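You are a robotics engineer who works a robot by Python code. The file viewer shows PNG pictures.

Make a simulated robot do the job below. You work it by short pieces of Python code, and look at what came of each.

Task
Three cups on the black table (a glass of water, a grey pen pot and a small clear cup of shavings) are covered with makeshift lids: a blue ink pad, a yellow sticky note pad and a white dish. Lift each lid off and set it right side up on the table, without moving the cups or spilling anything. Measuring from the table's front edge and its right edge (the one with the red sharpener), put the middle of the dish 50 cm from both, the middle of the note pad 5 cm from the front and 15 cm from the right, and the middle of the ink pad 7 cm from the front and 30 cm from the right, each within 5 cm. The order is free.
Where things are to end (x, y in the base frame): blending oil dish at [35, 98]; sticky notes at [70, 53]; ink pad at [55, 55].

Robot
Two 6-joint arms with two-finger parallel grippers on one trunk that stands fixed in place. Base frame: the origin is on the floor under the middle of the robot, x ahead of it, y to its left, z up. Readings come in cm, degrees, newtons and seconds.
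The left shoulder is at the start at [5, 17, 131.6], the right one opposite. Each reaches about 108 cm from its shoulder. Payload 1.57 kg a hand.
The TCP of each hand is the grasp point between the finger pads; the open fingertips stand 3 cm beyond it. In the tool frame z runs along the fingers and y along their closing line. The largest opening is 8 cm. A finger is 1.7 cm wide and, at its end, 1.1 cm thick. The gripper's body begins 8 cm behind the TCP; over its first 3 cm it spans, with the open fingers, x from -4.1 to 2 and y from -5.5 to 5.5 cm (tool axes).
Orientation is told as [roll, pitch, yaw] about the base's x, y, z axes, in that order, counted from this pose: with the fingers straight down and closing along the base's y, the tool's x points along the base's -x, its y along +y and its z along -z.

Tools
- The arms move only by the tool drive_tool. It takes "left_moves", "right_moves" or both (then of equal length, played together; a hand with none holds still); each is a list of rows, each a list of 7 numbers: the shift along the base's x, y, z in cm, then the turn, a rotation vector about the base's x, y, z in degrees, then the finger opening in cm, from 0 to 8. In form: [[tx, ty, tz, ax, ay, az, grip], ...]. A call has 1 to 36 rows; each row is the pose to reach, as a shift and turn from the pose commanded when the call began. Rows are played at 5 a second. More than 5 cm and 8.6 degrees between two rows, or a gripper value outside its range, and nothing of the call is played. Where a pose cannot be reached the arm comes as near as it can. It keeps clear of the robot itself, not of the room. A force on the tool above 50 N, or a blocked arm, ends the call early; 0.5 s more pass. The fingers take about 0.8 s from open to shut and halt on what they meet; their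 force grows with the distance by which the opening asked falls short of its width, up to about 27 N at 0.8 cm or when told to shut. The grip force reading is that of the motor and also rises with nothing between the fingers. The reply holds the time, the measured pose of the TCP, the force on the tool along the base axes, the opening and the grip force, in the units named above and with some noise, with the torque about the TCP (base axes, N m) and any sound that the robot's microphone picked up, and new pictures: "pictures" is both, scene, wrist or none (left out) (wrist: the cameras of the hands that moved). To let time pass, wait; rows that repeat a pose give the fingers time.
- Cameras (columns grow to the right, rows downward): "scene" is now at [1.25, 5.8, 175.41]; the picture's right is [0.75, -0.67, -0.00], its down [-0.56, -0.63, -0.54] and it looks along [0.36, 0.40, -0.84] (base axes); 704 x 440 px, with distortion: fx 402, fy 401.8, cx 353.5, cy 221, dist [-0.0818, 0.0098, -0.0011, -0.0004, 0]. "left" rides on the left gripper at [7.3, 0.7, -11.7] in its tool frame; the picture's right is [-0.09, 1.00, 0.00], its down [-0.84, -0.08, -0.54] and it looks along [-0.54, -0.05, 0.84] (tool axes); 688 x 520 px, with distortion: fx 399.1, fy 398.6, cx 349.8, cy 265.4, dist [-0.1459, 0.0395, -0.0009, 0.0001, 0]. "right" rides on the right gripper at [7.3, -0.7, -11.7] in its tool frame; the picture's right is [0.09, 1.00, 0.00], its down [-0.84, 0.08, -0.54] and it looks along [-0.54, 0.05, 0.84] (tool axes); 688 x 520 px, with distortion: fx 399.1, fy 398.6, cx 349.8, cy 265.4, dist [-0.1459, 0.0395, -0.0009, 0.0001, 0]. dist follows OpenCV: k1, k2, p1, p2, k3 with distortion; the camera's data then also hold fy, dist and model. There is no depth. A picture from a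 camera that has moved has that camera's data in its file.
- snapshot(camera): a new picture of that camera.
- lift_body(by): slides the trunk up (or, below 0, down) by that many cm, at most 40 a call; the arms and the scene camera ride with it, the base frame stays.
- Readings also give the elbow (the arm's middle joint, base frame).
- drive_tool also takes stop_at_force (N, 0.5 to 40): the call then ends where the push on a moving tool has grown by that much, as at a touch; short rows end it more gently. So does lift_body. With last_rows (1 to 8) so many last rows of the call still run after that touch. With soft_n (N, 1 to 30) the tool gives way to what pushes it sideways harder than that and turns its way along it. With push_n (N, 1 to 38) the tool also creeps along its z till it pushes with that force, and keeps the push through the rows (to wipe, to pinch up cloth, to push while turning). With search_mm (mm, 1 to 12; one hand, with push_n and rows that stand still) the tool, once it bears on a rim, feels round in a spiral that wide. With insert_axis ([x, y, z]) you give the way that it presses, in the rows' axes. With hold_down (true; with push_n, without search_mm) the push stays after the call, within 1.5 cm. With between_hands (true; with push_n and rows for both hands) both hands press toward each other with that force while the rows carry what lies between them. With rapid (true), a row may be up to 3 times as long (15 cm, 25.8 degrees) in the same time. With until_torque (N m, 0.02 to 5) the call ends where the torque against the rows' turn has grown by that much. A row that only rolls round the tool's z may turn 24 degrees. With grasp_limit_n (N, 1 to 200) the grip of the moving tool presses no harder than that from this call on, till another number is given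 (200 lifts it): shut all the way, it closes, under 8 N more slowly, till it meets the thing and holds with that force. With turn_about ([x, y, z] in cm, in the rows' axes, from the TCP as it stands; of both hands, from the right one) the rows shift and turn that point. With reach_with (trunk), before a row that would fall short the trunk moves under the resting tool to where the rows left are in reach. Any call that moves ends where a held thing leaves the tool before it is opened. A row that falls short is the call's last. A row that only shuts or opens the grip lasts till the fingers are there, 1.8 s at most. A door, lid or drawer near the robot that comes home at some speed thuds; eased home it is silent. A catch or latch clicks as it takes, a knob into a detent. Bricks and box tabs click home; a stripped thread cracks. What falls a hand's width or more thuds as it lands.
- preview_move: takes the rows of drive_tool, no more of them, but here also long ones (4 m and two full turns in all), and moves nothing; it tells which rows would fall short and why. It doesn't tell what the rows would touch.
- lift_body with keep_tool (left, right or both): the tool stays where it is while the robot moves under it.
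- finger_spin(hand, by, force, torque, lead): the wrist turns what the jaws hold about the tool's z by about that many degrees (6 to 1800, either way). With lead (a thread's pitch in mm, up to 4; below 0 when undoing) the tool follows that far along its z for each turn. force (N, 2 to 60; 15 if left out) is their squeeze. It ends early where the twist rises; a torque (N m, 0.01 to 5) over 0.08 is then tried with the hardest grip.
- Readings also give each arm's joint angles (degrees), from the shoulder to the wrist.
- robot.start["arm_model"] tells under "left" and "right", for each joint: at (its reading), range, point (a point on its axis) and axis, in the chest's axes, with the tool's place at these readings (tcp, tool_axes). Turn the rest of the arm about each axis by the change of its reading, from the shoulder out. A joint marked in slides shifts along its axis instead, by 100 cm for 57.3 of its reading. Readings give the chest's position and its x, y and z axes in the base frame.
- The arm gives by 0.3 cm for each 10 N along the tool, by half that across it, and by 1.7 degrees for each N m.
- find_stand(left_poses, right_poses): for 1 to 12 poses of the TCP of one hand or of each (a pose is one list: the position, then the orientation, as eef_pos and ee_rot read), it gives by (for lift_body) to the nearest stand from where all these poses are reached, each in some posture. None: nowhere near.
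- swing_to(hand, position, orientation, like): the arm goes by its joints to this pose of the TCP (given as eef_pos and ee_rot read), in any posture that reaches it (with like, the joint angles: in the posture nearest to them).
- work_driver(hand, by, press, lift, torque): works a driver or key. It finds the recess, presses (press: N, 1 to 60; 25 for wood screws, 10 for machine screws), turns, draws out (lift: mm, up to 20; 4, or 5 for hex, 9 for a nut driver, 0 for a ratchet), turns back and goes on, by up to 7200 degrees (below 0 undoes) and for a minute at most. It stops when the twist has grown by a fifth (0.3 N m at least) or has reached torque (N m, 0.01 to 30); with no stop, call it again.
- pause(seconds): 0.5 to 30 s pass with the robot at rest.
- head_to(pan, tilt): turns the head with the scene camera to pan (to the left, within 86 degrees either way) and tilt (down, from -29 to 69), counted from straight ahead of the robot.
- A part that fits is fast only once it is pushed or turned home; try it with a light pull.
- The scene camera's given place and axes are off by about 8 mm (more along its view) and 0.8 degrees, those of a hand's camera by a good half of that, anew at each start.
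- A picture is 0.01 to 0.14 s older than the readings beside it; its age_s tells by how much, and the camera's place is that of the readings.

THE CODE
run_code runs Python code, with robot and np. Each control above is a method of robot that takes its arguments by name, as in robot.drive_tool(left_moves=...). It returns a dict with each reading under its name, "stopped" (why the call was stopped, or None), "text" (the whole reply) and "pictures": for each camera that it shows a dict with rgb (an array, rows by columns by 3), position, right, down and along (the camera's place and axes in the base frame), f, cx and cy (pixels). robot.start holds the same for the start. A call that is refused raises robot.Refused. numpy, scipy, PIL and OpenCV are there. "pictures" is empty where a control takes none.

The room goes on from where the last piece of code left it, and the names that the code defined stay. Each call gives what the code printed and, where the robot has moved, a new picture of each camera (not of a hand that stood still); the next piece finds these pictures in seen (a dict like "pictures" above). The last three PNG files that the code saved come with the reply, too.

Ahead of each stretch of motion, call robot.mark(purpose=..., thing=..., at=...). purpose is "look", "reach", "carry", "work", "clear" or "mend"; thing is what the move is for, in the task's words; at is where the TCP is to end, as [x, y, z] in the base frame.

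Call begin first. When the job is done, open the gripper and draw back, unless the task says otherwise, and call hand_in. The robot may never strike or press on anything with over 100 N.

Request:
begin()

```text
The code runs in /workdir/runs/start0.
t: 0.0
left_eef_pos: [46.81, 66.16, 109.45]
left_ee_rot: [-0.1, 0.1, 0.0]
left_wrist_force: [0.2, 0.5, 0.3]
left_torque: [-0.01, 0.0, 0.01]
left_width: 8.0
left_finger_force: 0.1
left_joint angles: [49.6, 0.0, 6.2, 7.7, 0.0, -90.0, -49.6]
left_elbow: [40.16, 58.04, 131.6]
right_eef_pos: [77.39, 3.52, 109.33]
right_ee_rot: [-0.1, -0.1, 0.0]
right_wrist_force: [0.4, -0.1, -0.4]
right_torque: [0.0, 0.02, -0.01]
right_width: 7.98
right_finger_force: 0.0
right_joint angles: [-15.7, 0.0, 10.0, 10.0, 0.0, -89.9, 15.7]
right_elbow: [67.64, 0.73, 131.53]
trunk travel left (down, up): [-82.1, 14.9]
chest position: [0.17, 0.16, 131.53]
chest axes: [[1.0, 0.0, -0.0013], [0.0, 1.0, -0.0011], [0.0013, 0.0011, 1.0]]
head pan, tilt: [48.2, 57.3]
at 0 s; pictures: scene, right, left
```

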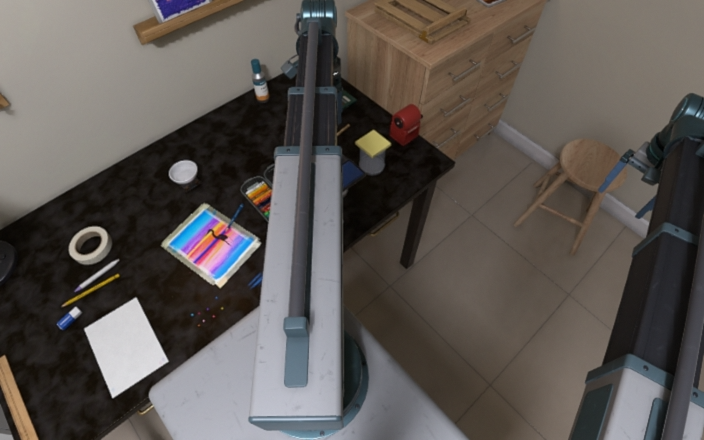

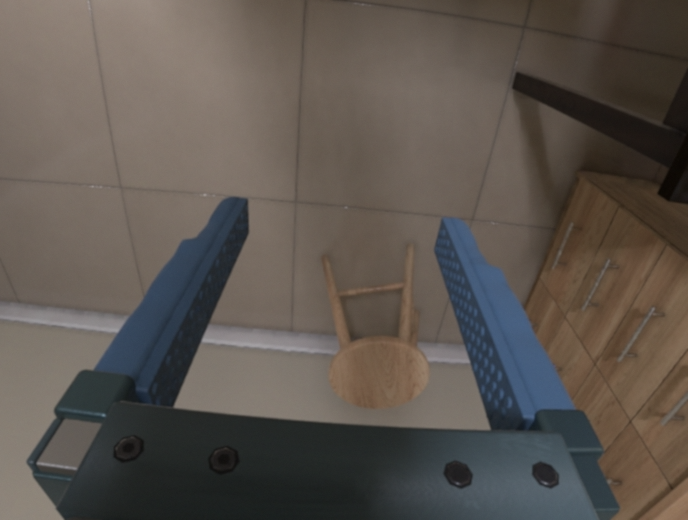

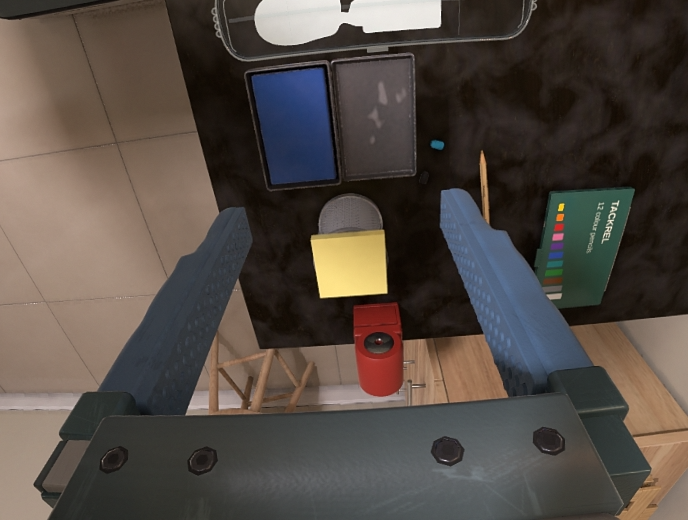

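```python
import cv2, json
from PIL import Image
S=robot.start
print(S.keys())
for k,v in S['pictures'].items():
    print(k,{a:(b if a!='rgb' else b.shape) for a,b in v.items()})
print(S['arm_model'])
def save(img,name,crop=None,sc=2):
    if crop: img=img[crop[1]:crop[3],crop[0]:crop[2]]
    Image.fromarray(img).resize((int(img.shape[1]*sc),int(img.shape[0]*sc)),Image.LANCZOS).save(name)
save(S['pictures']['scene']['rgb'],'s.png',sc=2.5)
save(S['pictures']['left']['rgb'],'l.png',sc=2.5)
```

```text
dict_keys(['stopped', 'text', 't', 'left_eef_pos', 'left_ee_rot', 'left_wrist_force', 'left_torque', 'left_width', 'left_finger_force', 'left_joint angles', 'left_elbow', 'right_eef_pos', 'right_ee_rot', 'right_wrist_force', 'right_torque', 'right_width', 'right_finger_force', 'right_joint angles', 'right_elbow', 'trunk travel left (down, up)', 'chest position', 'chest axes', 'head pan, tilt', 'pictures', 'arm_model'])
scene {'position': array([  1.25,   5.8 , 175.41]), 'right': array([ 7.456e-01, -6.663e-01, -3.000e-04]), 'down': array([-0.5615, -0.6281, -0.5386]), 'along': array([ 0.3587,  0.4018, -0.8425]), 'f': 402.0, 'cx': 353.5, 'cy': 221.0, 'fy': 401.8, 'dist': array([-0.0818,  0.0098, -0.0011, -0.0004,  0.    ]), 'model': 'radial', 'age_s': 0.043, 'rgb': (440, 704, 3)}
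right {'position': array([ 70.13,   2.94, 121.11]), 'right': array([-9.210e-02,  9.958e-01, -9.000e-04]), 'down': array([0.8366, 0.0779, 0.5422]), 'along': array([ 0.54  ,  0.0492, -0.8402]), 'f': 399.1, 'cx': 349.8, 'cy': 265.4, 'fy': 398.6, 'dist': array([-1.459e-01,  3.950e-02, -9.000e-04,  1.000e-04,  0.000e+00]), 'model': 'radial', 'age_s': 0.024, 'rgb': (520, 688, 3)}
left {'position': array([ 39.47,  66.86, 121.26]), 'right': array([ 0.0929,  0.9957, -0.0013]), 'down': array([ 0.8384, -0.0774,  0.5395]), 'along': array([ 0.5371, -0.0513, -0.842 ]), 'f': 399.1, 'cx': 349.8, 'cy': 265.4, 'fy': 398.6, 'dist': array([-1.459e-01,  3.950e-02, -9.000e-04,  1.000e-04,  0.000e+00]), 'model': 'radial', 'age_s': 0.024, 'rgb': (520, 688, 3)}
{'left': {'at': [49.61, 0.01, 6.2, 7.71, 0.01, -89.99, -49.6], 'range': [[-107.0, 107.0], [0.0, 0.0], [0.0, 14.0], [0.0, 14.0], [-164.0, 164.0], [-115.0, 115.0], [-172.0, 172.0]], 'point': [[4.84, 16.87, -10.9], [4.83, 16.86, 0.1], [29.99, 46.43, 0.16], [40.01, 58.21, 0.19], [40.01, 58.21, 0.19], [46.49, 65.82, 0.2], [46.5, 65.83, -6.3]], 'axis': [[-0.0013, -0.0011, 1.0], [0.0, 0.0, 0.0], [0.648, 0.7616, 0.0017], [0.648, 0.7616, 0.0017], [-0.648, -0.7616, -0.0017], [0.7616, -0.648, 0.0005], [-0.0015, -0.0011, 1.0]], 'slides': [False, False, True, True, False, False, False], 'tcp': [46.52, 65.85, -21.8], 'tool_axes': [[-1.0, 0.0, -0.0015], [0.0, 1.0, 0.0011], [0.0015, 0.0011, -1.0]]}, 'right': {'at': [-15.71, 0.01, 10.05, 10.05, -0.02, -89.9, 15.72], 'range': [[-107.0, 107.0], [0.0, 0.0], [0.0, 14.0], [0.0, 14.0], [-164.0, 164.0], [-115.0, 115.0], [-172.0, 172.0]], 'point': [[4.84, -17.13, -10.94], [4.83, -17.14, 0.06], [48.66, -4.81, 0.13], [67.47, 0.48, 0.16], [67.47, 0.48, 0.16], [77.1, 3.19, 0.18], [77.12, 3.2, -6.32]], 'axis': [[0.0013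, 0.0011, -1.0], [0.0, 0.0, 0.0], [0.9626, 0.2708, 0.0016], [0.9626, 0.2708, 0.0016], [0.9626, 0.2708, 0.0016], [0.2708, -0.9626, -0.0004], [0.0031, 0.0012, -1.0]], 'slides': [False, False, True, True, False, False, False], 'tcp': [77.16, 3.22, -21.82], 'tool_axes': [[-1.0, 0.0002, -0.0031], [0.0002, 1.0, 0.0013], [0.0031, 0.0012, -1.0]]}}
at 0 s; pictures: s.png, l.png
```

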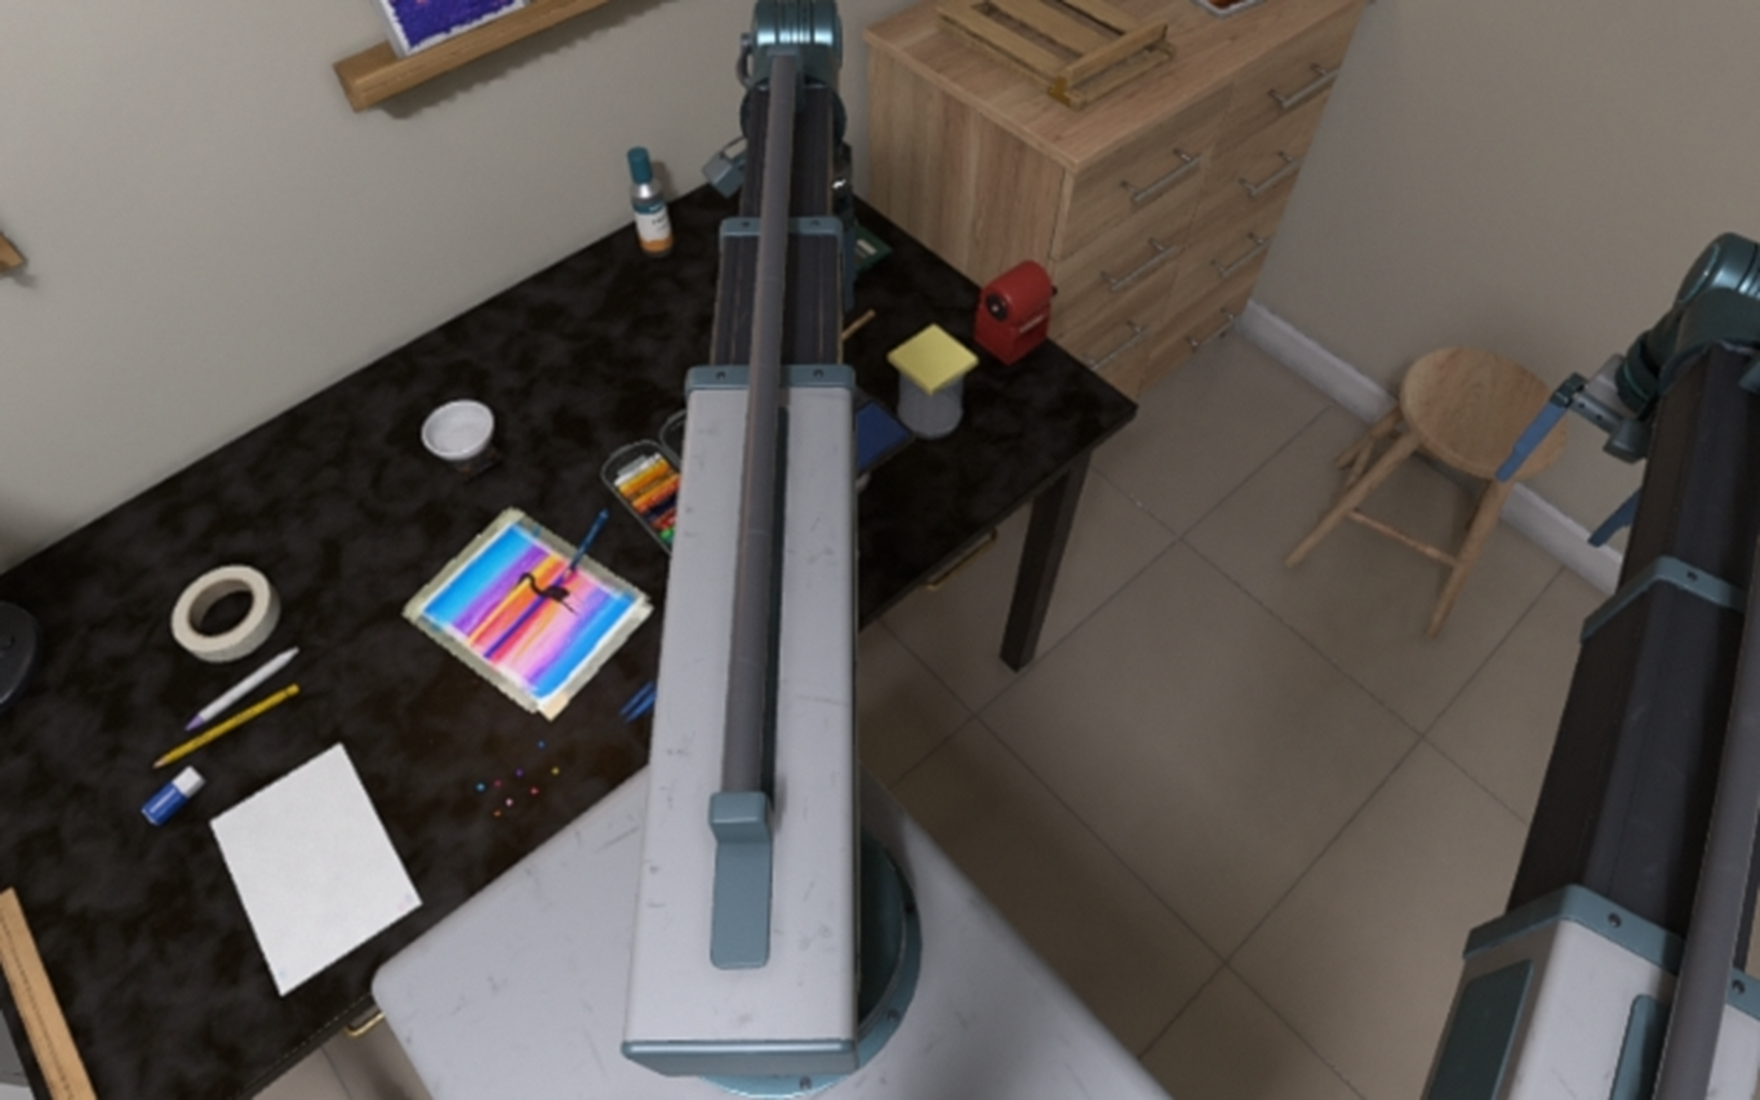

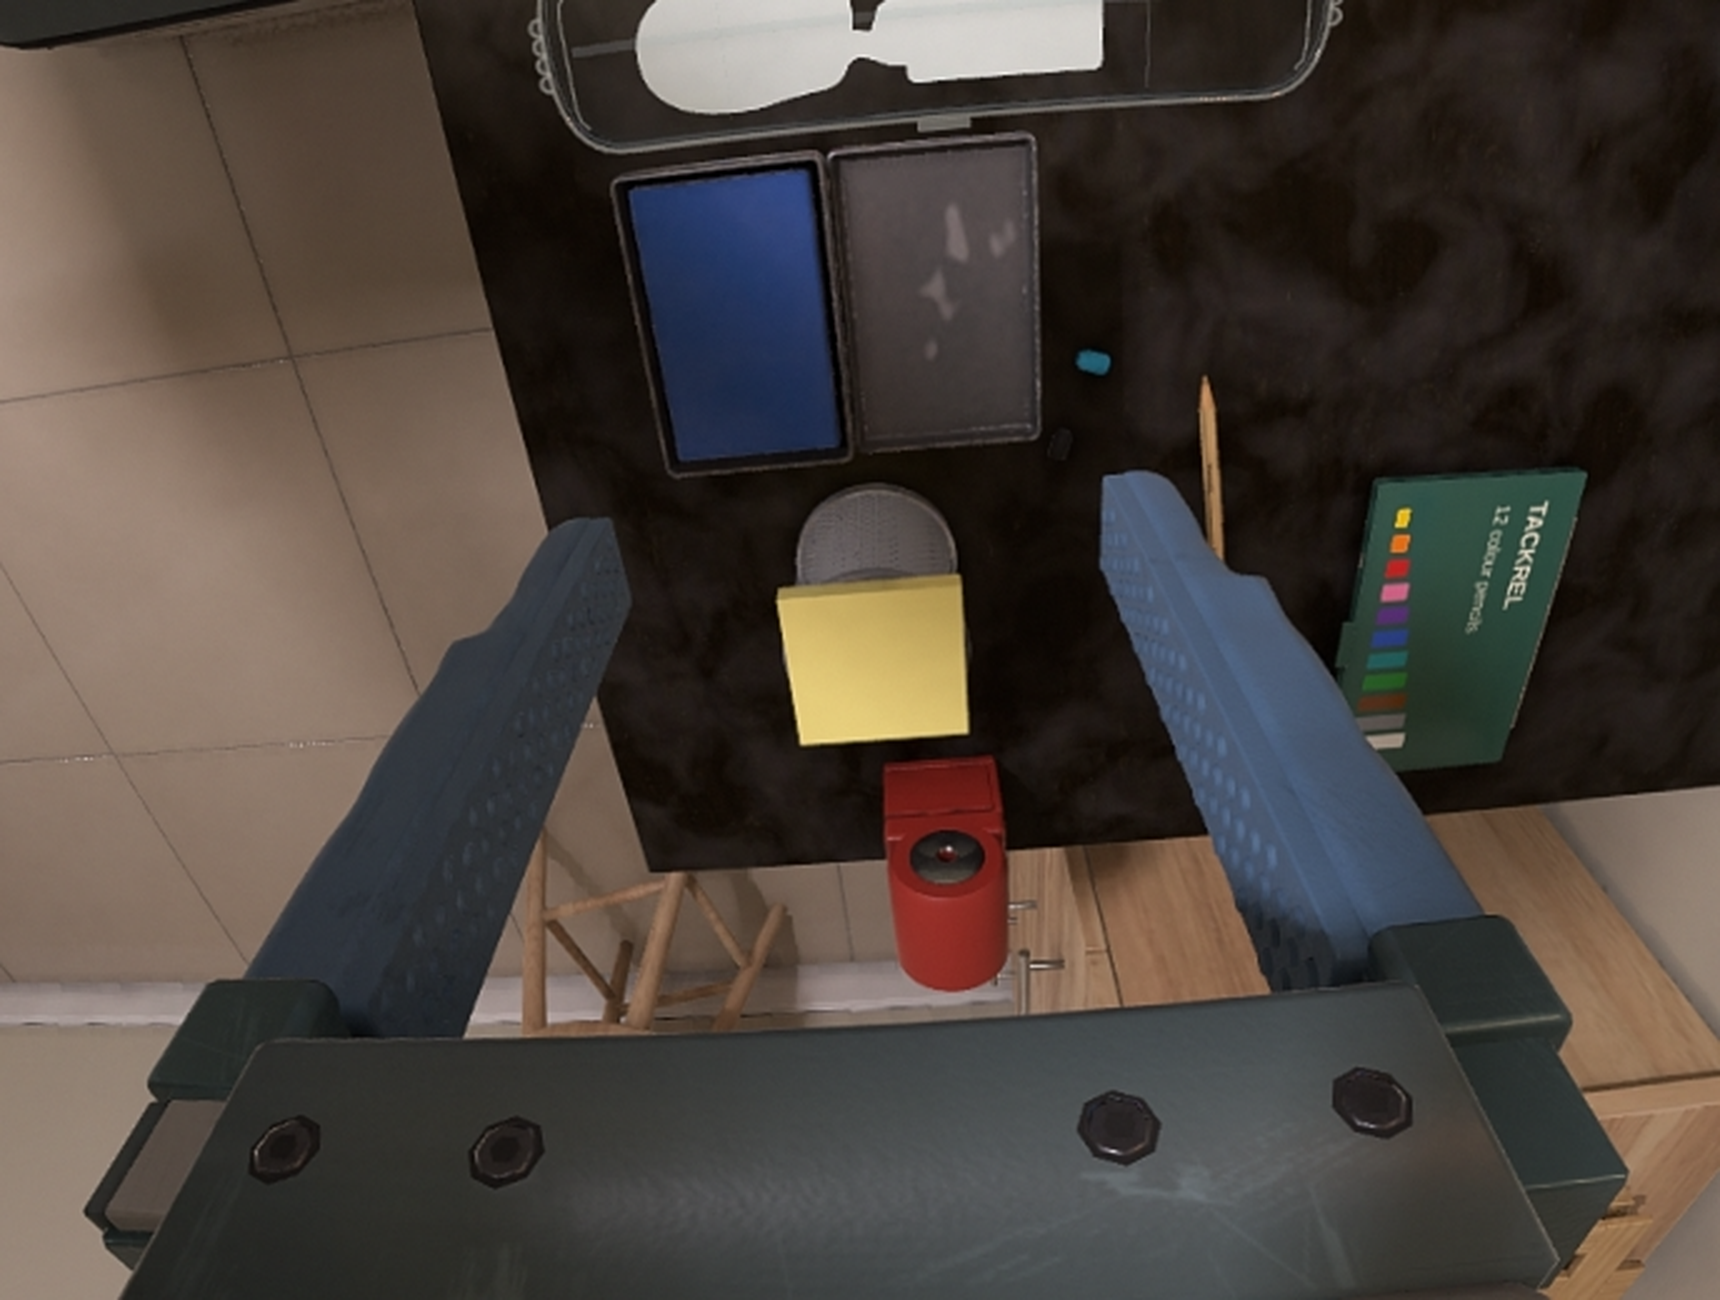

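```python
def K(c): return np.array([[c['f'],0,c['cx']],[0,c.get('fy',c['f']),c['cy']],[0,0,1.]])
def Rm(c): return np.array([c['right'],c['down'],c['along']],float)
def ray(c,uv):
    p=cv2.undistortPointsIter(np.array([[uv]],float),K(c),np.array(c['dist'],float),None,None,(3,100,1e-9))[0,0]
    d=Rm(c).T@np.array([p[0],p[1],1]); return np.array(c['position'],float),d/np.linalg.norm(d)
def onz(c,uv,z):
    o,d=ray(c,uv); return o+d*(z-o[2])/d[2]
def proj(c,P):
    P=np.atleast_2d(np.array(P,float)); q=(P-c['position'])@Rm(c).T
    return cv2.projectPoints(q,np.zeros(3),np.zeros(3),K(c),np.array(c['dist'],float))[0][:,0]
def tri(*obs):
    A=np.zeros((3,3));b=np.zeros(3);rs=[]
    for c,uv in obs:
        o,d=ray(c,uv);M=np.eye(3)-np.outer(d,d);A+=M;b+=M@o;rs.append((o,M))
    P=np.linalg.solve(A,b); return P.round(2),[round(float(np.linalg.norm(M@(P-o))),2) for o,M in rs]
def zoom(c,name,crop,sc=6,gam=1.0,step=10,pts=None):
    img=c['rgb'][crop[1]:crop[3],crop[0]:crop[2]]
    img=(255*(img/255.)**gam).astype(np.uint8)
    img=cv2.resize(img,None,fx=sc,fy=sc,interpolation=cv2.INTER_CUBIC)
    for u in range((crop[0]//step+1)*step,crop[2],step):
        x=int((u-crop[0]+.5)*sc);cv2.line(img,(x,0),(x,8),(0,255,0),1);cv2.putText(img,str(u),(x-12,20),0,0.38,(0,255,0),1)
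    for v in range((crop[1]//step+1)*step,crop[3],step):
        y=int((v-crop[1]+.5)*sc);cv2.line(img,(0,y),(8,y),(0,255,0),1);cv2.putText(img,str(v),(10,y+4),0,0.38,(0,255,0),1)
    if pts is not None:
        for u,v in pts: cv2.circle(img,(int((u-crop[0]+.5)*sc),int((v-crop[1]+.5)*sc)),2,(255,0,0),-1)
    Image.fromarray(img).save(name)
s0=S['pictures']['scene'];l0=S['pictures']['left'];r0=S['pictures']['right']
zoom(s0,'a.png',(325,95,465,215),sc=9,gam=0.6)
zoom(s0,'b.png',(150,145,220,205),sc=14,gam=0.55)
zoom(l0,'c.png',(220,30,460,320),sc=4,gam=0.6,step=20)
print('corner',tri((s0,(454.5,162)),(l0,(259.5,348.5))))
```

```text
corner (array([83.23, 48.28, 75.74]), [0.28, 0.28])
at 0 s; pictures: a.png, b.png, c.png
```

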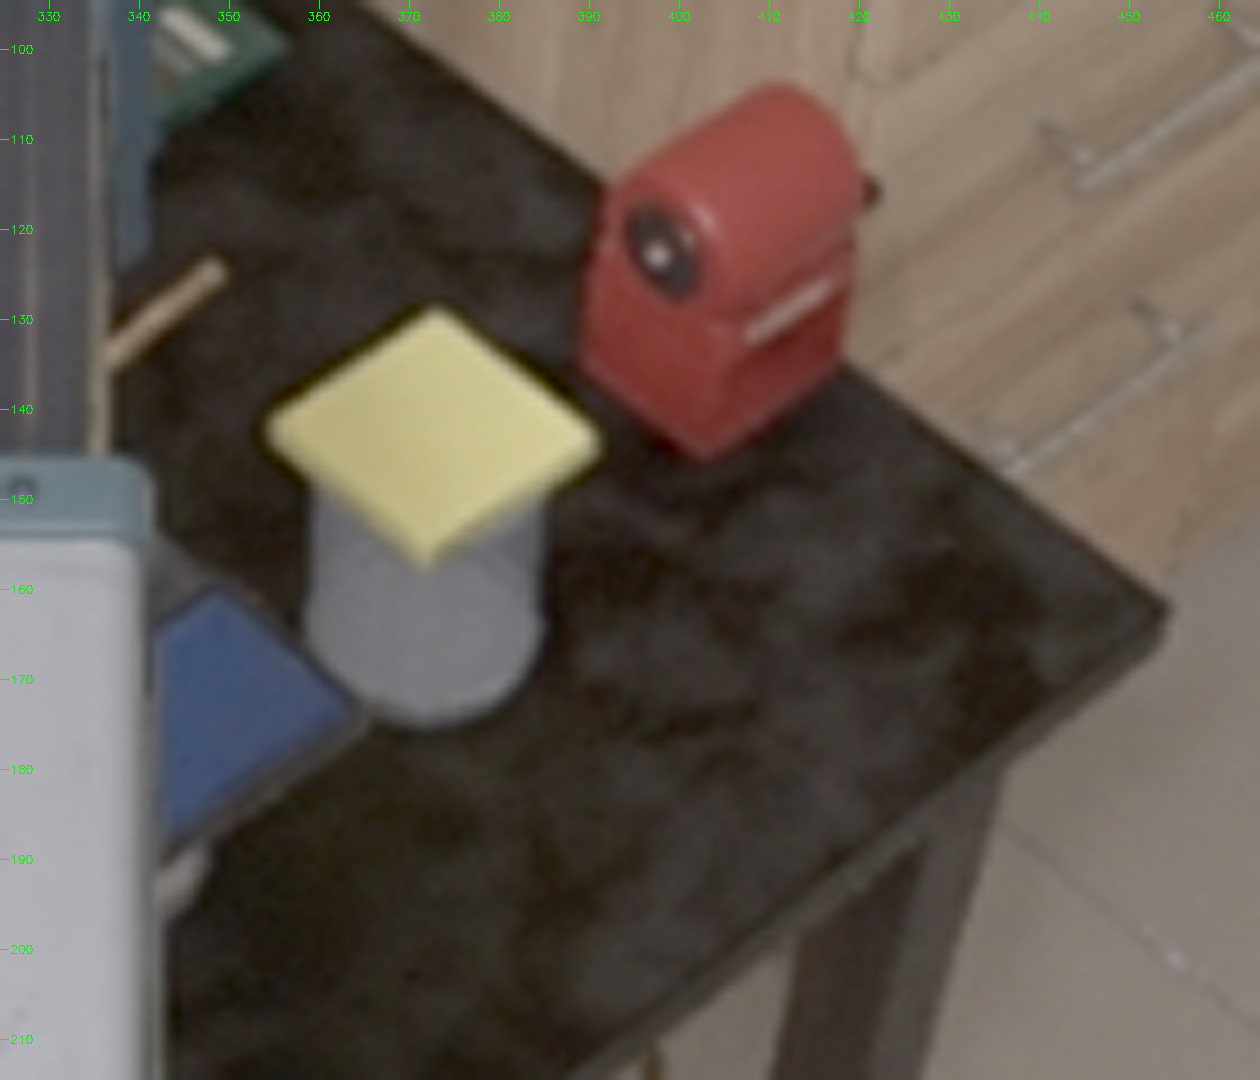

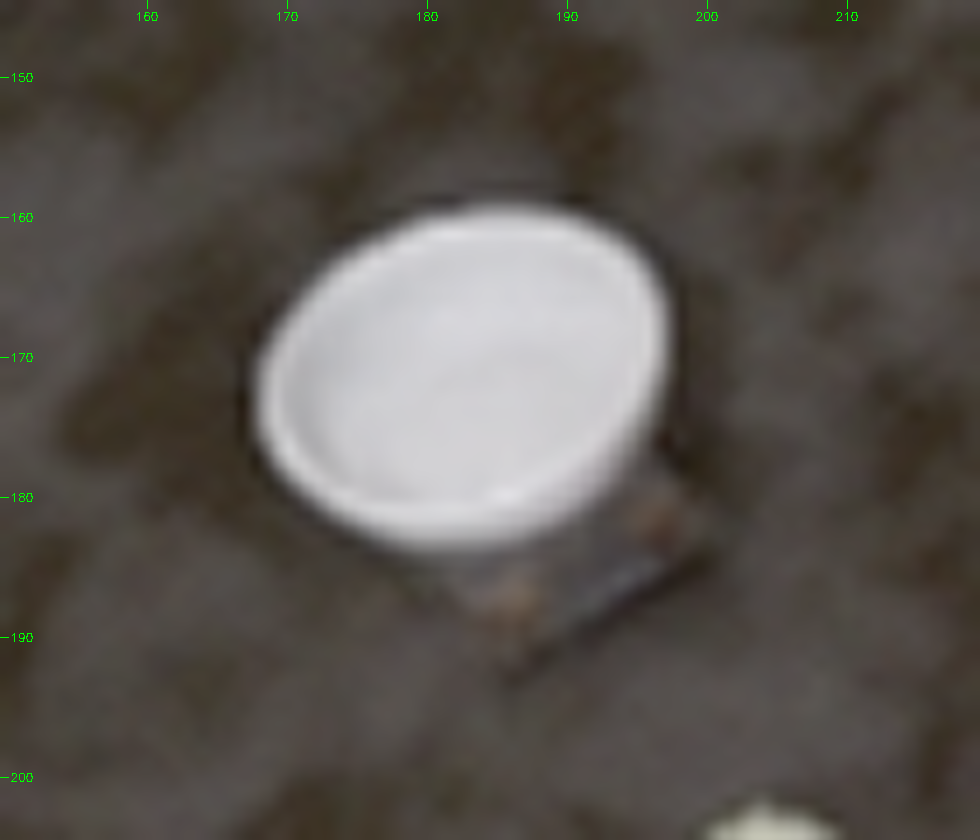

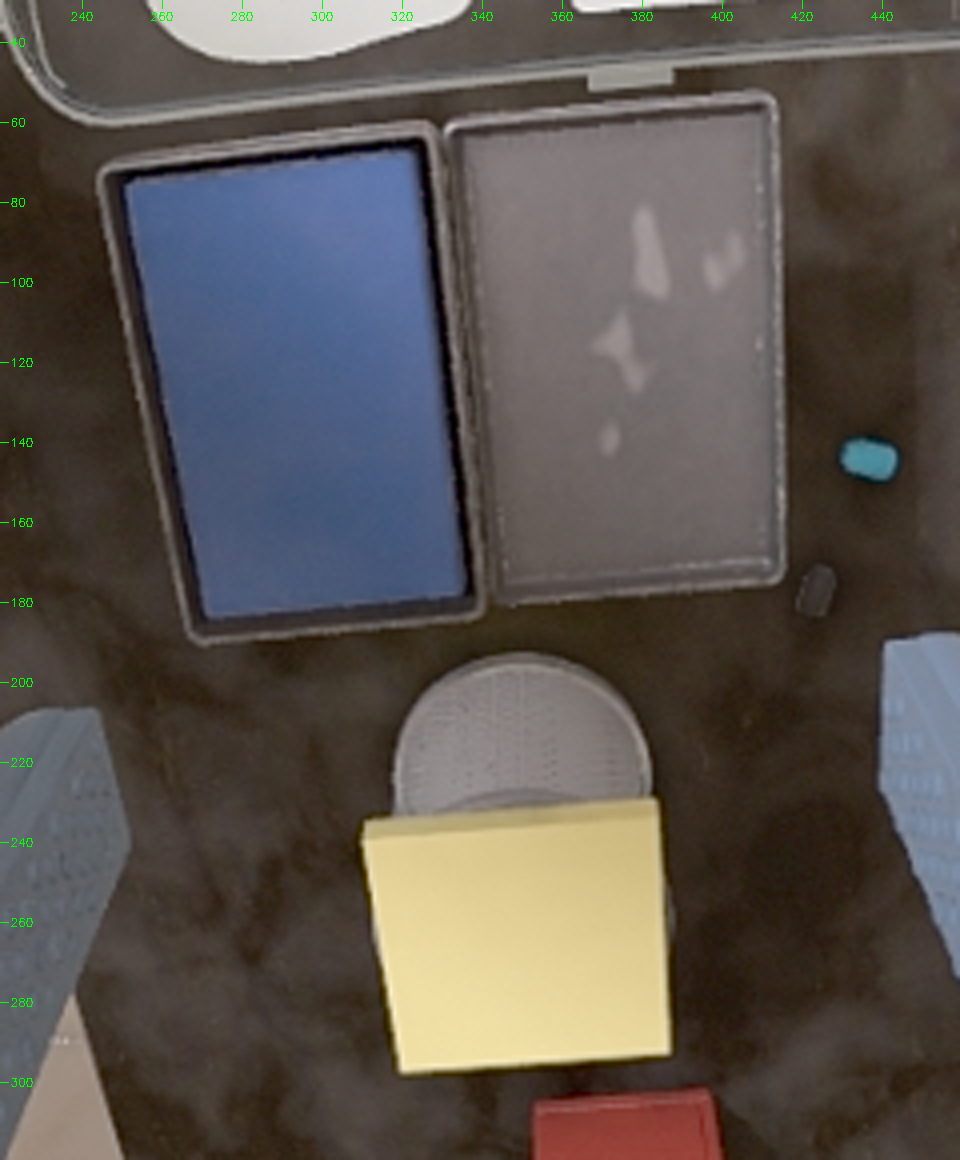

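```python
print('notes')
for a,b in [((371.5,155),(310.3,239.5)),((354,141.5),(384.3,233.5)),((373,128.7),(387.3,292.7)),((391.3,142.7),(319.5,297.7))]:
    print(tri((s0,a),(l0,b)), onz(l0,b,86).round(2))
print('ink')
for a,b in [((364,173),(271.3,184)),((348.5,160),(335.5,178))]:
    print(tri((s0,a),(l0,b)))
for z in (83,85):
  print(z,[onz(l0,b,z).round(1) for b in [(243.5,70),(329,59),(331,59),(414,51.5),(416,175),(342,181),(267,191)]])
print('pencil box corner',tri((s0,(357,99.5)),(l0,(601,303))))
print('sharp',tri((s0,(397.5,123)),(l0,(378.5,341.3))))
for z in (74,75,76):
  print(z,[onz(l0,b,z).round(1) for b in [(259.5,348.5),(165,0),(687,314)]],[onz(s0,b,z).round(1) for b in [(454.5,162),(345,247),(100,430),(0,230),(280,75)]])
for z in (78,80,82): print('dish',onz(s0,(182.6,170.5),z),onz(s0,(167.7,172.5),z),onz(s0,(197.3,168),z))
print('cup',onz(s0,(186,193),75),onz(s0,(200,184),75))
print(robot.preview_move(left_moves=[[0,0,-30,0,0,0,8]])['text'])
print(robot.preview_move(left_moves=[[0,0,-10,0,0,0,8]])['text'])
print(robot.preview_move(left_moves=[[-12,32,0,0,0,0,8]])['text'])
```

```text
notes
(array([57.77, 61.26, 87.43]), [0.03, 0.03]) [58.5  61.03 86.  ]
(array([57.46, 68.42, 87.77]), [0.08, 0.08]) [58.5 68.5 86. ]
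(array([64.92, 68.42, 87.76]), [0.27, 0.27]) [65.9  68.49 86.  ]
(array([65.56, 61.1 , 86.93]), [0.29, 0.29]) [65.89 60.97 86.  ]
ink
(array([52.12, 58.33, 86.46]), [0.03, 0.03])
(array([51.73, 64.4 , 87.25]), [0.08, 0.08])
83 [array([42.3, 57. , 83. ]), array([42.2, 64.7, 83. ]), array([42.2, 64.9, 83. ]), array([42.2, 72.2, 83. ]), array([53.7, 72.1, 83. ]), array([53.7, 64.7, 83. ]), array([54. , 56.9, 83. ])]
85 [array([42.1, 57.5, 85. ]), array([42.1, 64.8, 85. ]), array([42.1, 65. , 85. ]), array([42.1, 71.9, 85. ]), array([53. , 71.9, 85. ]), array([53. , 64.8, 85. ]), array([53.3, 57.4, 85. ])]
pencil box corner (array([133.57, 150.43,  10.37]), [1.73, 1.73])
sharp (array([74.71, 67.2 , 84.73]), [0.29, 0.29])
74 [array([84.5, 47.6, 74. ]), array([34.8, 47.7, 74. ]), array([ 84.8, 120.4,  74. ])] [array([85. , 49.1, 74. ]), array([36.7, 49.2, 74. ]), array([-38.7,  50.3,  74. ]), array([-40.9, 125.7,  74. ]), array([ 68.5, 124.8,  74. ])]
75 [array([83.5, 48. , 75. ]), array([34.9, 48.1, 75. ]), array([ 83.9, 119.3,  75. ])] [array([84.2, 48.7, 75. ]), array([36.3, 48.7, 75. ]), array([-38.4,  49.9,  75. ]), array([-40.5, 124.5,  75. ]), array([ 67.8, 123.6,  75. ])]
76 [array([82.6, 48.4, 76. ]), array([35. , 48.5, 76. ]), array([ 82.9, 118.1,  76. ])] [array([83.4, 48.3, 76. ]), array([36. , 48.3, 76. ]), array([-38. ,  49.4,  76. ]), array([-40. , 123.3,  76. ]), array([ 67.2, 122.5,  76. ])]
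dish [ 14.88983904 102.68084122  78.        ] [ 10.87107513 105.23670455  78.        ] [ 18.96346395 100.36213974  78.        ]
dish [ 14.60978896 100.69170578  80.        ] [ 10.6735374  103.19509271  80.        ] [18.59977513 98.42061136 80.        ]
dish [14.32973889 98.70257035 82.        ] [ 10.47599967 101.15348087  82.        ] [18.23608632 96.47908298 82.        ]
cup [11.63462507 96.62763838 75.        ] [16.8113439  96.76581731 75.        ]
left hand would fall short: row 1 (row 1: the arm can't take that pose from this posture; short by 29.9 cm and 0.0 degrees; the last pose is in reach with the trunk moved by -30.0 cm; with reach_with the robot looks for a place from which the rows are in reach)
left hand would fall short: row 1 (row 1: the arm can't take that pose from this posture; short by 9.9 cm and 0.0 degrees; the last pose is in reach with the trunk moved by -10.0 cm; with reach_with the robot looks for a place from which the rows are in reach)
every row is in reach
at 0 s; pictures: scene
```

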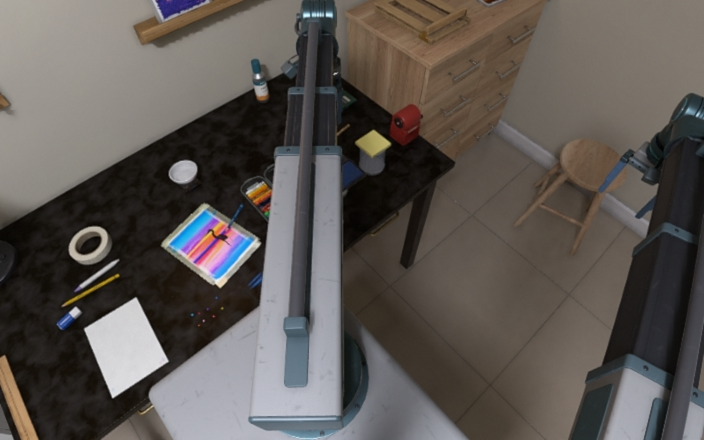

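```python
def snap(cam,n=6):
    ps=[robot.snapshot(camera=cam)['pictures'][cam] for i in range(n)]
    c=dict(ps[-1]); c['rgb']=np.mean([p['rgb'].astype(float) for p in ps],0).round().astype(np.uint8)
    for k in ('position','right','down','along'): c[k]=np.mean([p[k] for p in ps],0)
    return c
L0=snap('left');S0=snap('scene')
print(L0['position'],L0['along'])
zoom(L0,'a.png',(232,40,430,205),sc=7,gam=0.55,step=10)
zoom(L0,'b.png',(200,170,490,310),sc=5,gam=0.7,step=10)
for dz in (-1,-3): print(robot.preview_move(left_moves=[[0,0,dz,0,0,0,8]])['text'])
print('stool',tri((s0,(592,165)),(r0,(379,371))))
```

```text
[ 39.47  66.86 121.26] [ 0.5371 -0.0513 -0.842 ]
left hand would fall short: row 1 (row 1: the arm can't take that pose from this posture; short by 1.0 cm and 0.0 degrees; no clear posture reaches the last pose from here; with reach_with the robot looks for a place from which the rows are in reach)
left hand would fall short: row 1 (row 1: the arm can't take that pose from this posture; short by 2.9 cm and 0.0 degrees; no clear posture reaches the last pose from here; with reach_with the robot looks for a place from which the rows are in reach)
stool (array([162.58,  20.68,  36.94]), [0.53, 0.53])
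at 0 s; pictures: scene, a.png, b.png
```

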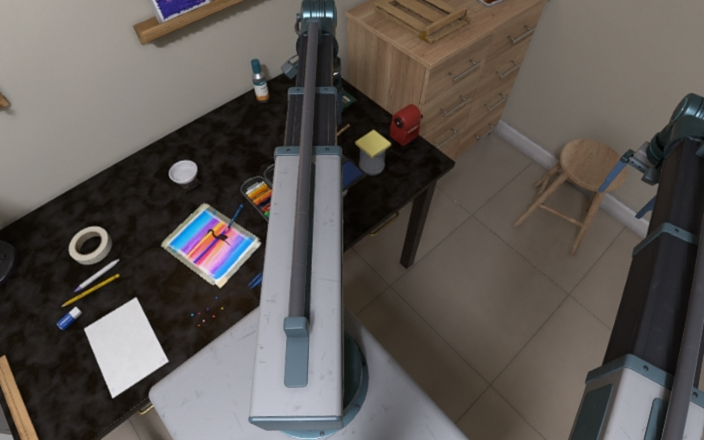

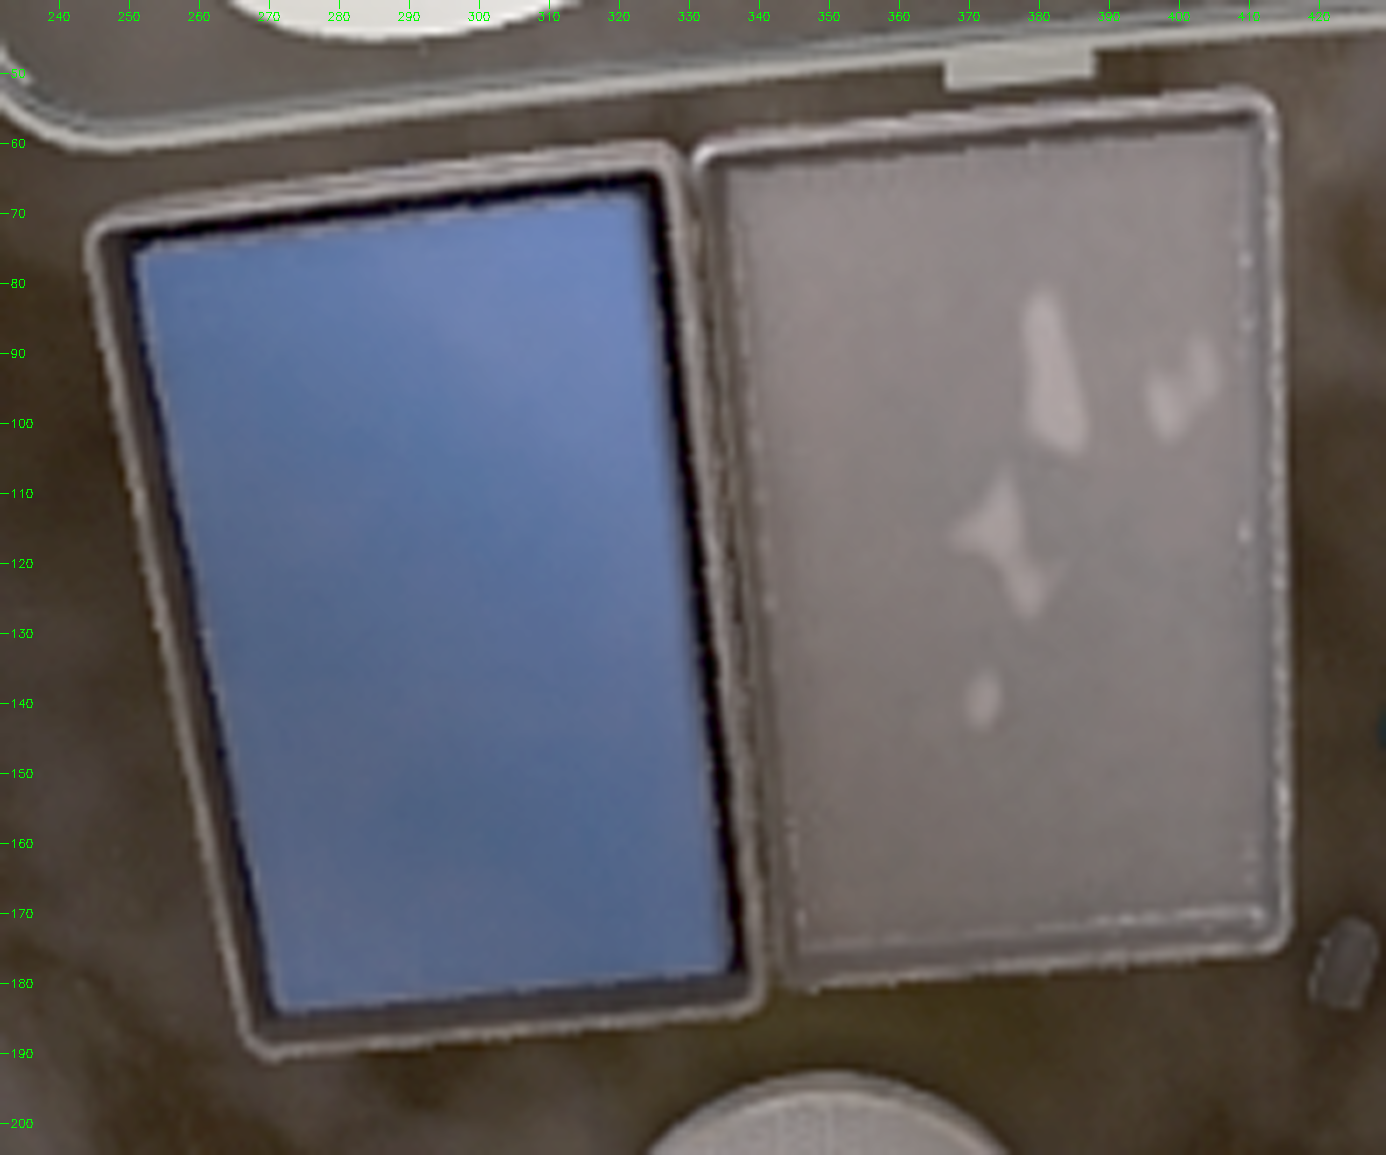

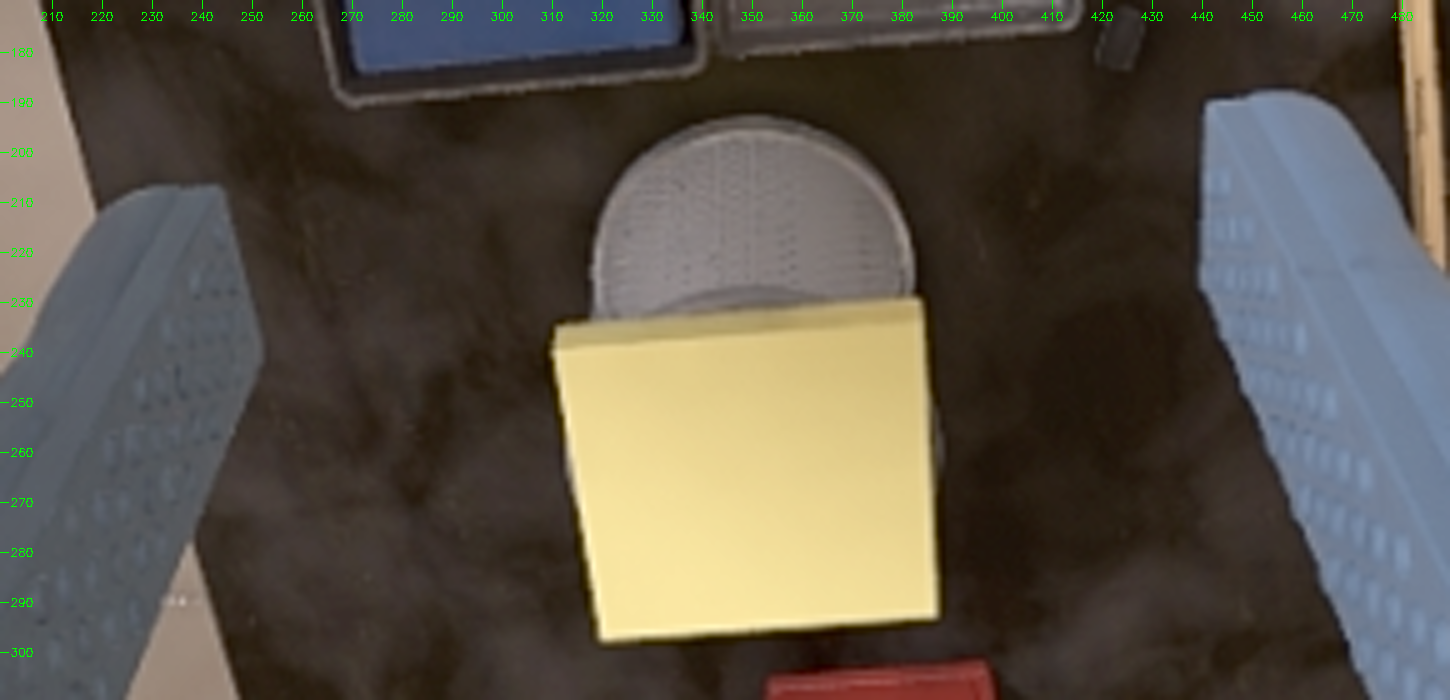

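```python
robot.mark(purpose="reach",thing="yellow sticky note pad",at=[62.3,64.8,88])
r=robot.lift_body(by=-14.5)
print(r['text'])
L1=snap('left');S1=snap('scene')
print(L1['position'],L1['along'])
zoom(L1,'a.png',(150,60,500,400),sc=4,gam=0.6,step=20)
```

```text
t: 2.2
left_eef_pos: [46.81, 66.13, 94.82]
left_ee_rot: [-0.1, 0.1, 0.0]
left_wrist_force: [0.1, 0.4, -0.4]
left_torque: [0.03, 0.02, -0.01]
left_width: 8.0
left_finger_force: 0.0
left_joint angles: [49.6, 0.0, 6.2, 7.7, 0.0, -90.1, -49.6]
left_elbow: [40.29, 58.33, 117.1]
right_eef_pos: [77.29, 3.39, 94.9]
right_ee_rot: [-0.2, -0.1, 0.0]
right_wrist_force: [-0.2, -0.4, -0.1]
right_torque: [0.01, -0.02, 0.01]
right_width: 7.98
right_finger_force: 0.1
right_joint angles: [-15.7, 0.0, 10.0, 10.0, -0.1, -90.0, 15.7]
right_elbow: [67.65, 0.48, 117.04]
trunk travel left (down, up): [-67.6, 29.4]
chest position: [0.15, -0.0, 117.03]
chest axes: [[1.0, 0.0, -0.0012], [0.0, 1.0, -0.001], [0.0012, 0.001, 1.0]]
head pan, tilt: [48.2, 57.3]
[ 39.48  66.74 106.71] [ 0.5392 -0.0528 -0.8406]
at 2 s; pictures: scene, right, left, a.png
```

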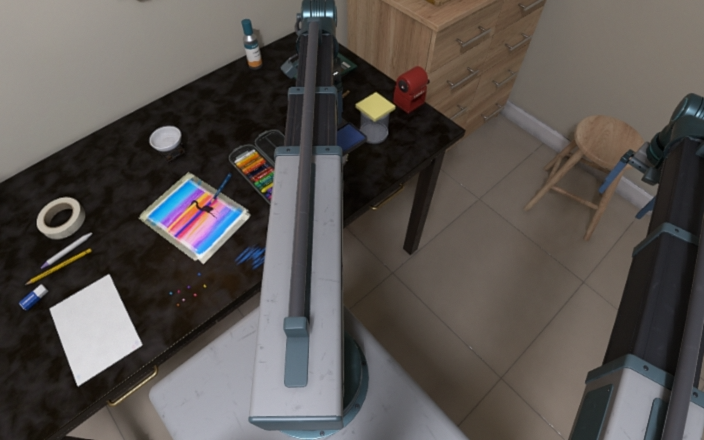

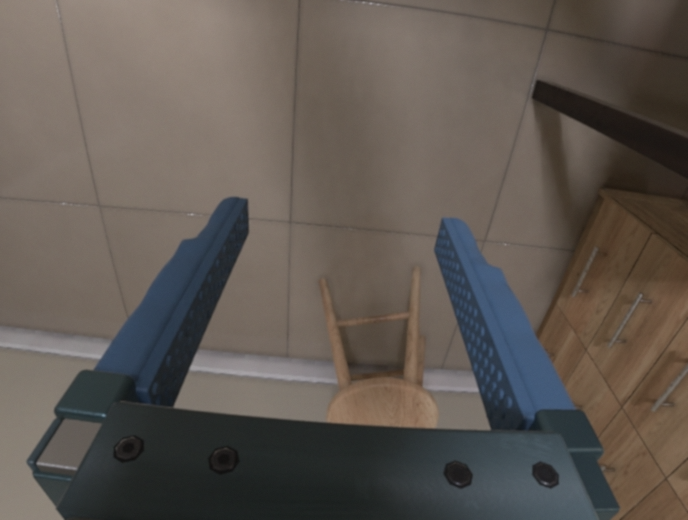

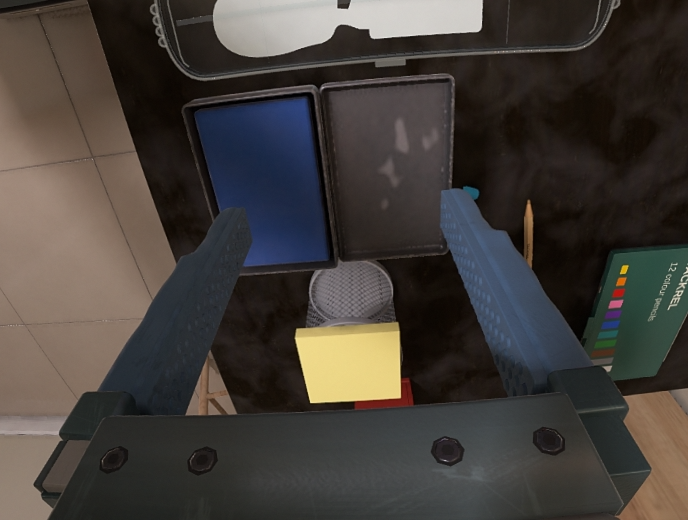

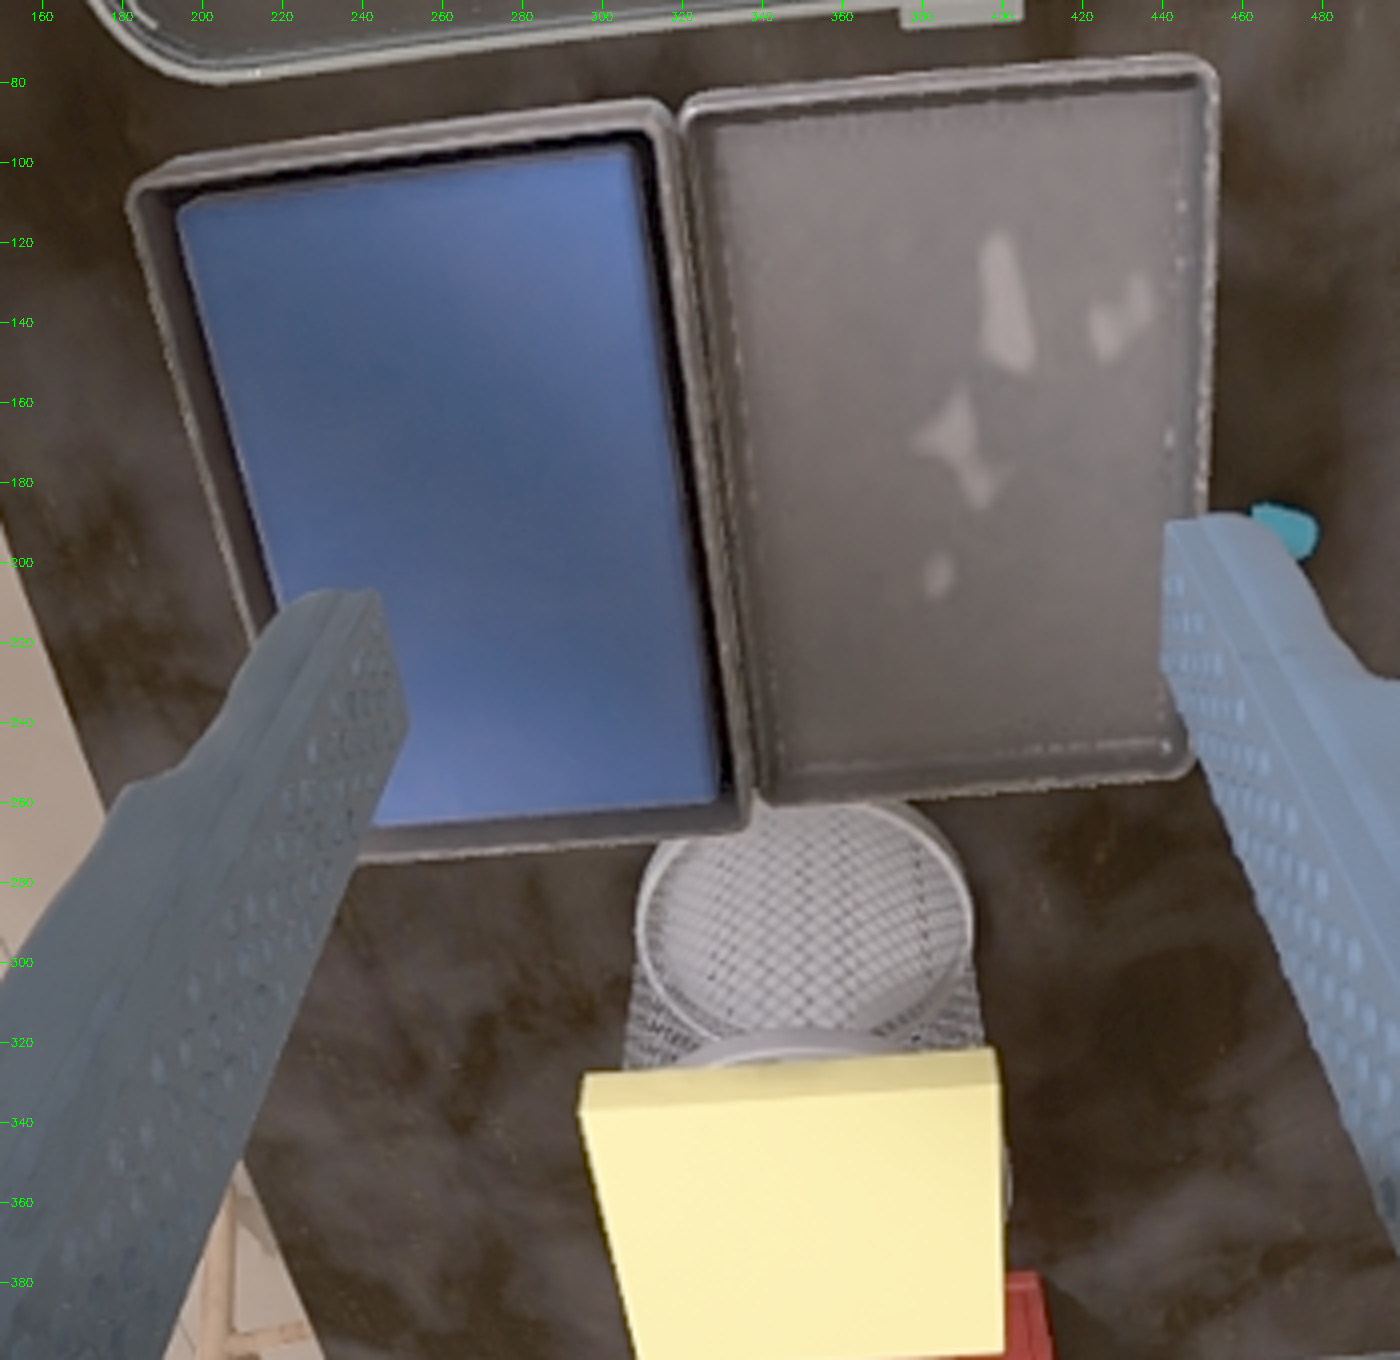

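```python
print('notes')
for a,b in [((310.0,239.3),(294,337.3)),((384.3,233.7),(399.5,330.5)),((387.5,292.8),(400.6,397.6)),((319.5,297.9),(309.3,402.7)),((310.7,234.6),(295.7,327.7)),((383.8,229),(398,321.3))]:
    print(tri((L0,a),(L1,b)))
print('ink')
for a,b in [((372,139.5),(384,203.5)),((398,98.5),(426,143)),((380.5,82),(399,118)),((251,75.7),(194,111)),((323.3,67.3),(307.5,95.5)),((336,178),(328,259)),((244,72),(181.5,108)),((340.3,183),(336.5,266)),((415,174.5),(446.5,252.5)),((413,54),(453,77))]:
    print(tri((L0,a),(L1,b)))
print('pencil tip',tri((L0,(481.6,149.6)),(L1,(528.5,199))))
print('dish',tri((S0,(182.6,170.5)),(S1,(165,137))))
# fingertips in the picture as the model has them
tcp=np.array(r['left_eef_pos'])
print(proj(L1,[tcp+[sx*.85,sy*4,-3] for sy in(-1,1) for sx in (-1,1)]))
zoom(S1,'a.png',(320,60,470,190),sc=8,gam=0.55)
zoom(S1,'b.png',(130,110,205,175),sc=14,gam=0.55)
```

```text
notes
(array([58.52, 60.96, 85.91]), [0.03, 0.03])
(array([58.67, 68.45, 85.75]), [0.06, 0.06])
(array([66.17, 68.44, 85.67]), [0.08, 0.08])
(array([66.16, 60.87, 85.67]), [0.04, 0.04])
(array([58.54, 60.95, 84.85]), [0.02, 0.02])
(array([58.63, 68.45, 84.8 ]), [0.07, 0.07])
ink
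(array([49.27, 67.86, 84.96]), [0.06, 0.06])
(array([45.93, 70.41, 84.54]), [0.07, 0.07])
(array([44.36, 68.93, 84.82]), [0.07, 0.07])
(array([42.64, 58.25, 85.77]), [0.06, 0.06])
(array([42.52, 64.37, 86.64]), [0.02, 0.02])
(array([52.32, 64.22, 85.81]), [0.1, 0.1])
(array([42.26, 57.91, 86.47]), [0.1, 0.1])
(array([52.86, 64.63, 85.81]), [0.03, 0.03])
(array([52.98, 71.7 , 84.97]), [0.08, 0.08])
(array([42.36, 71.77, 84.98]), [0.11, 0.11])
pencil tip (array([54.13, 80.98, 75.27]), [0.11, 0.11])
dish (array([14.53, 99.82, 80.87]), [0.05, 0.05])
[[254.0734924  209.83863094]
 [262.48209854 245.40923996]
 [449.835367   193.33554202]
 [448.43968208 230.56597375]]
at 2 s; pictures: a.png, b.png
```

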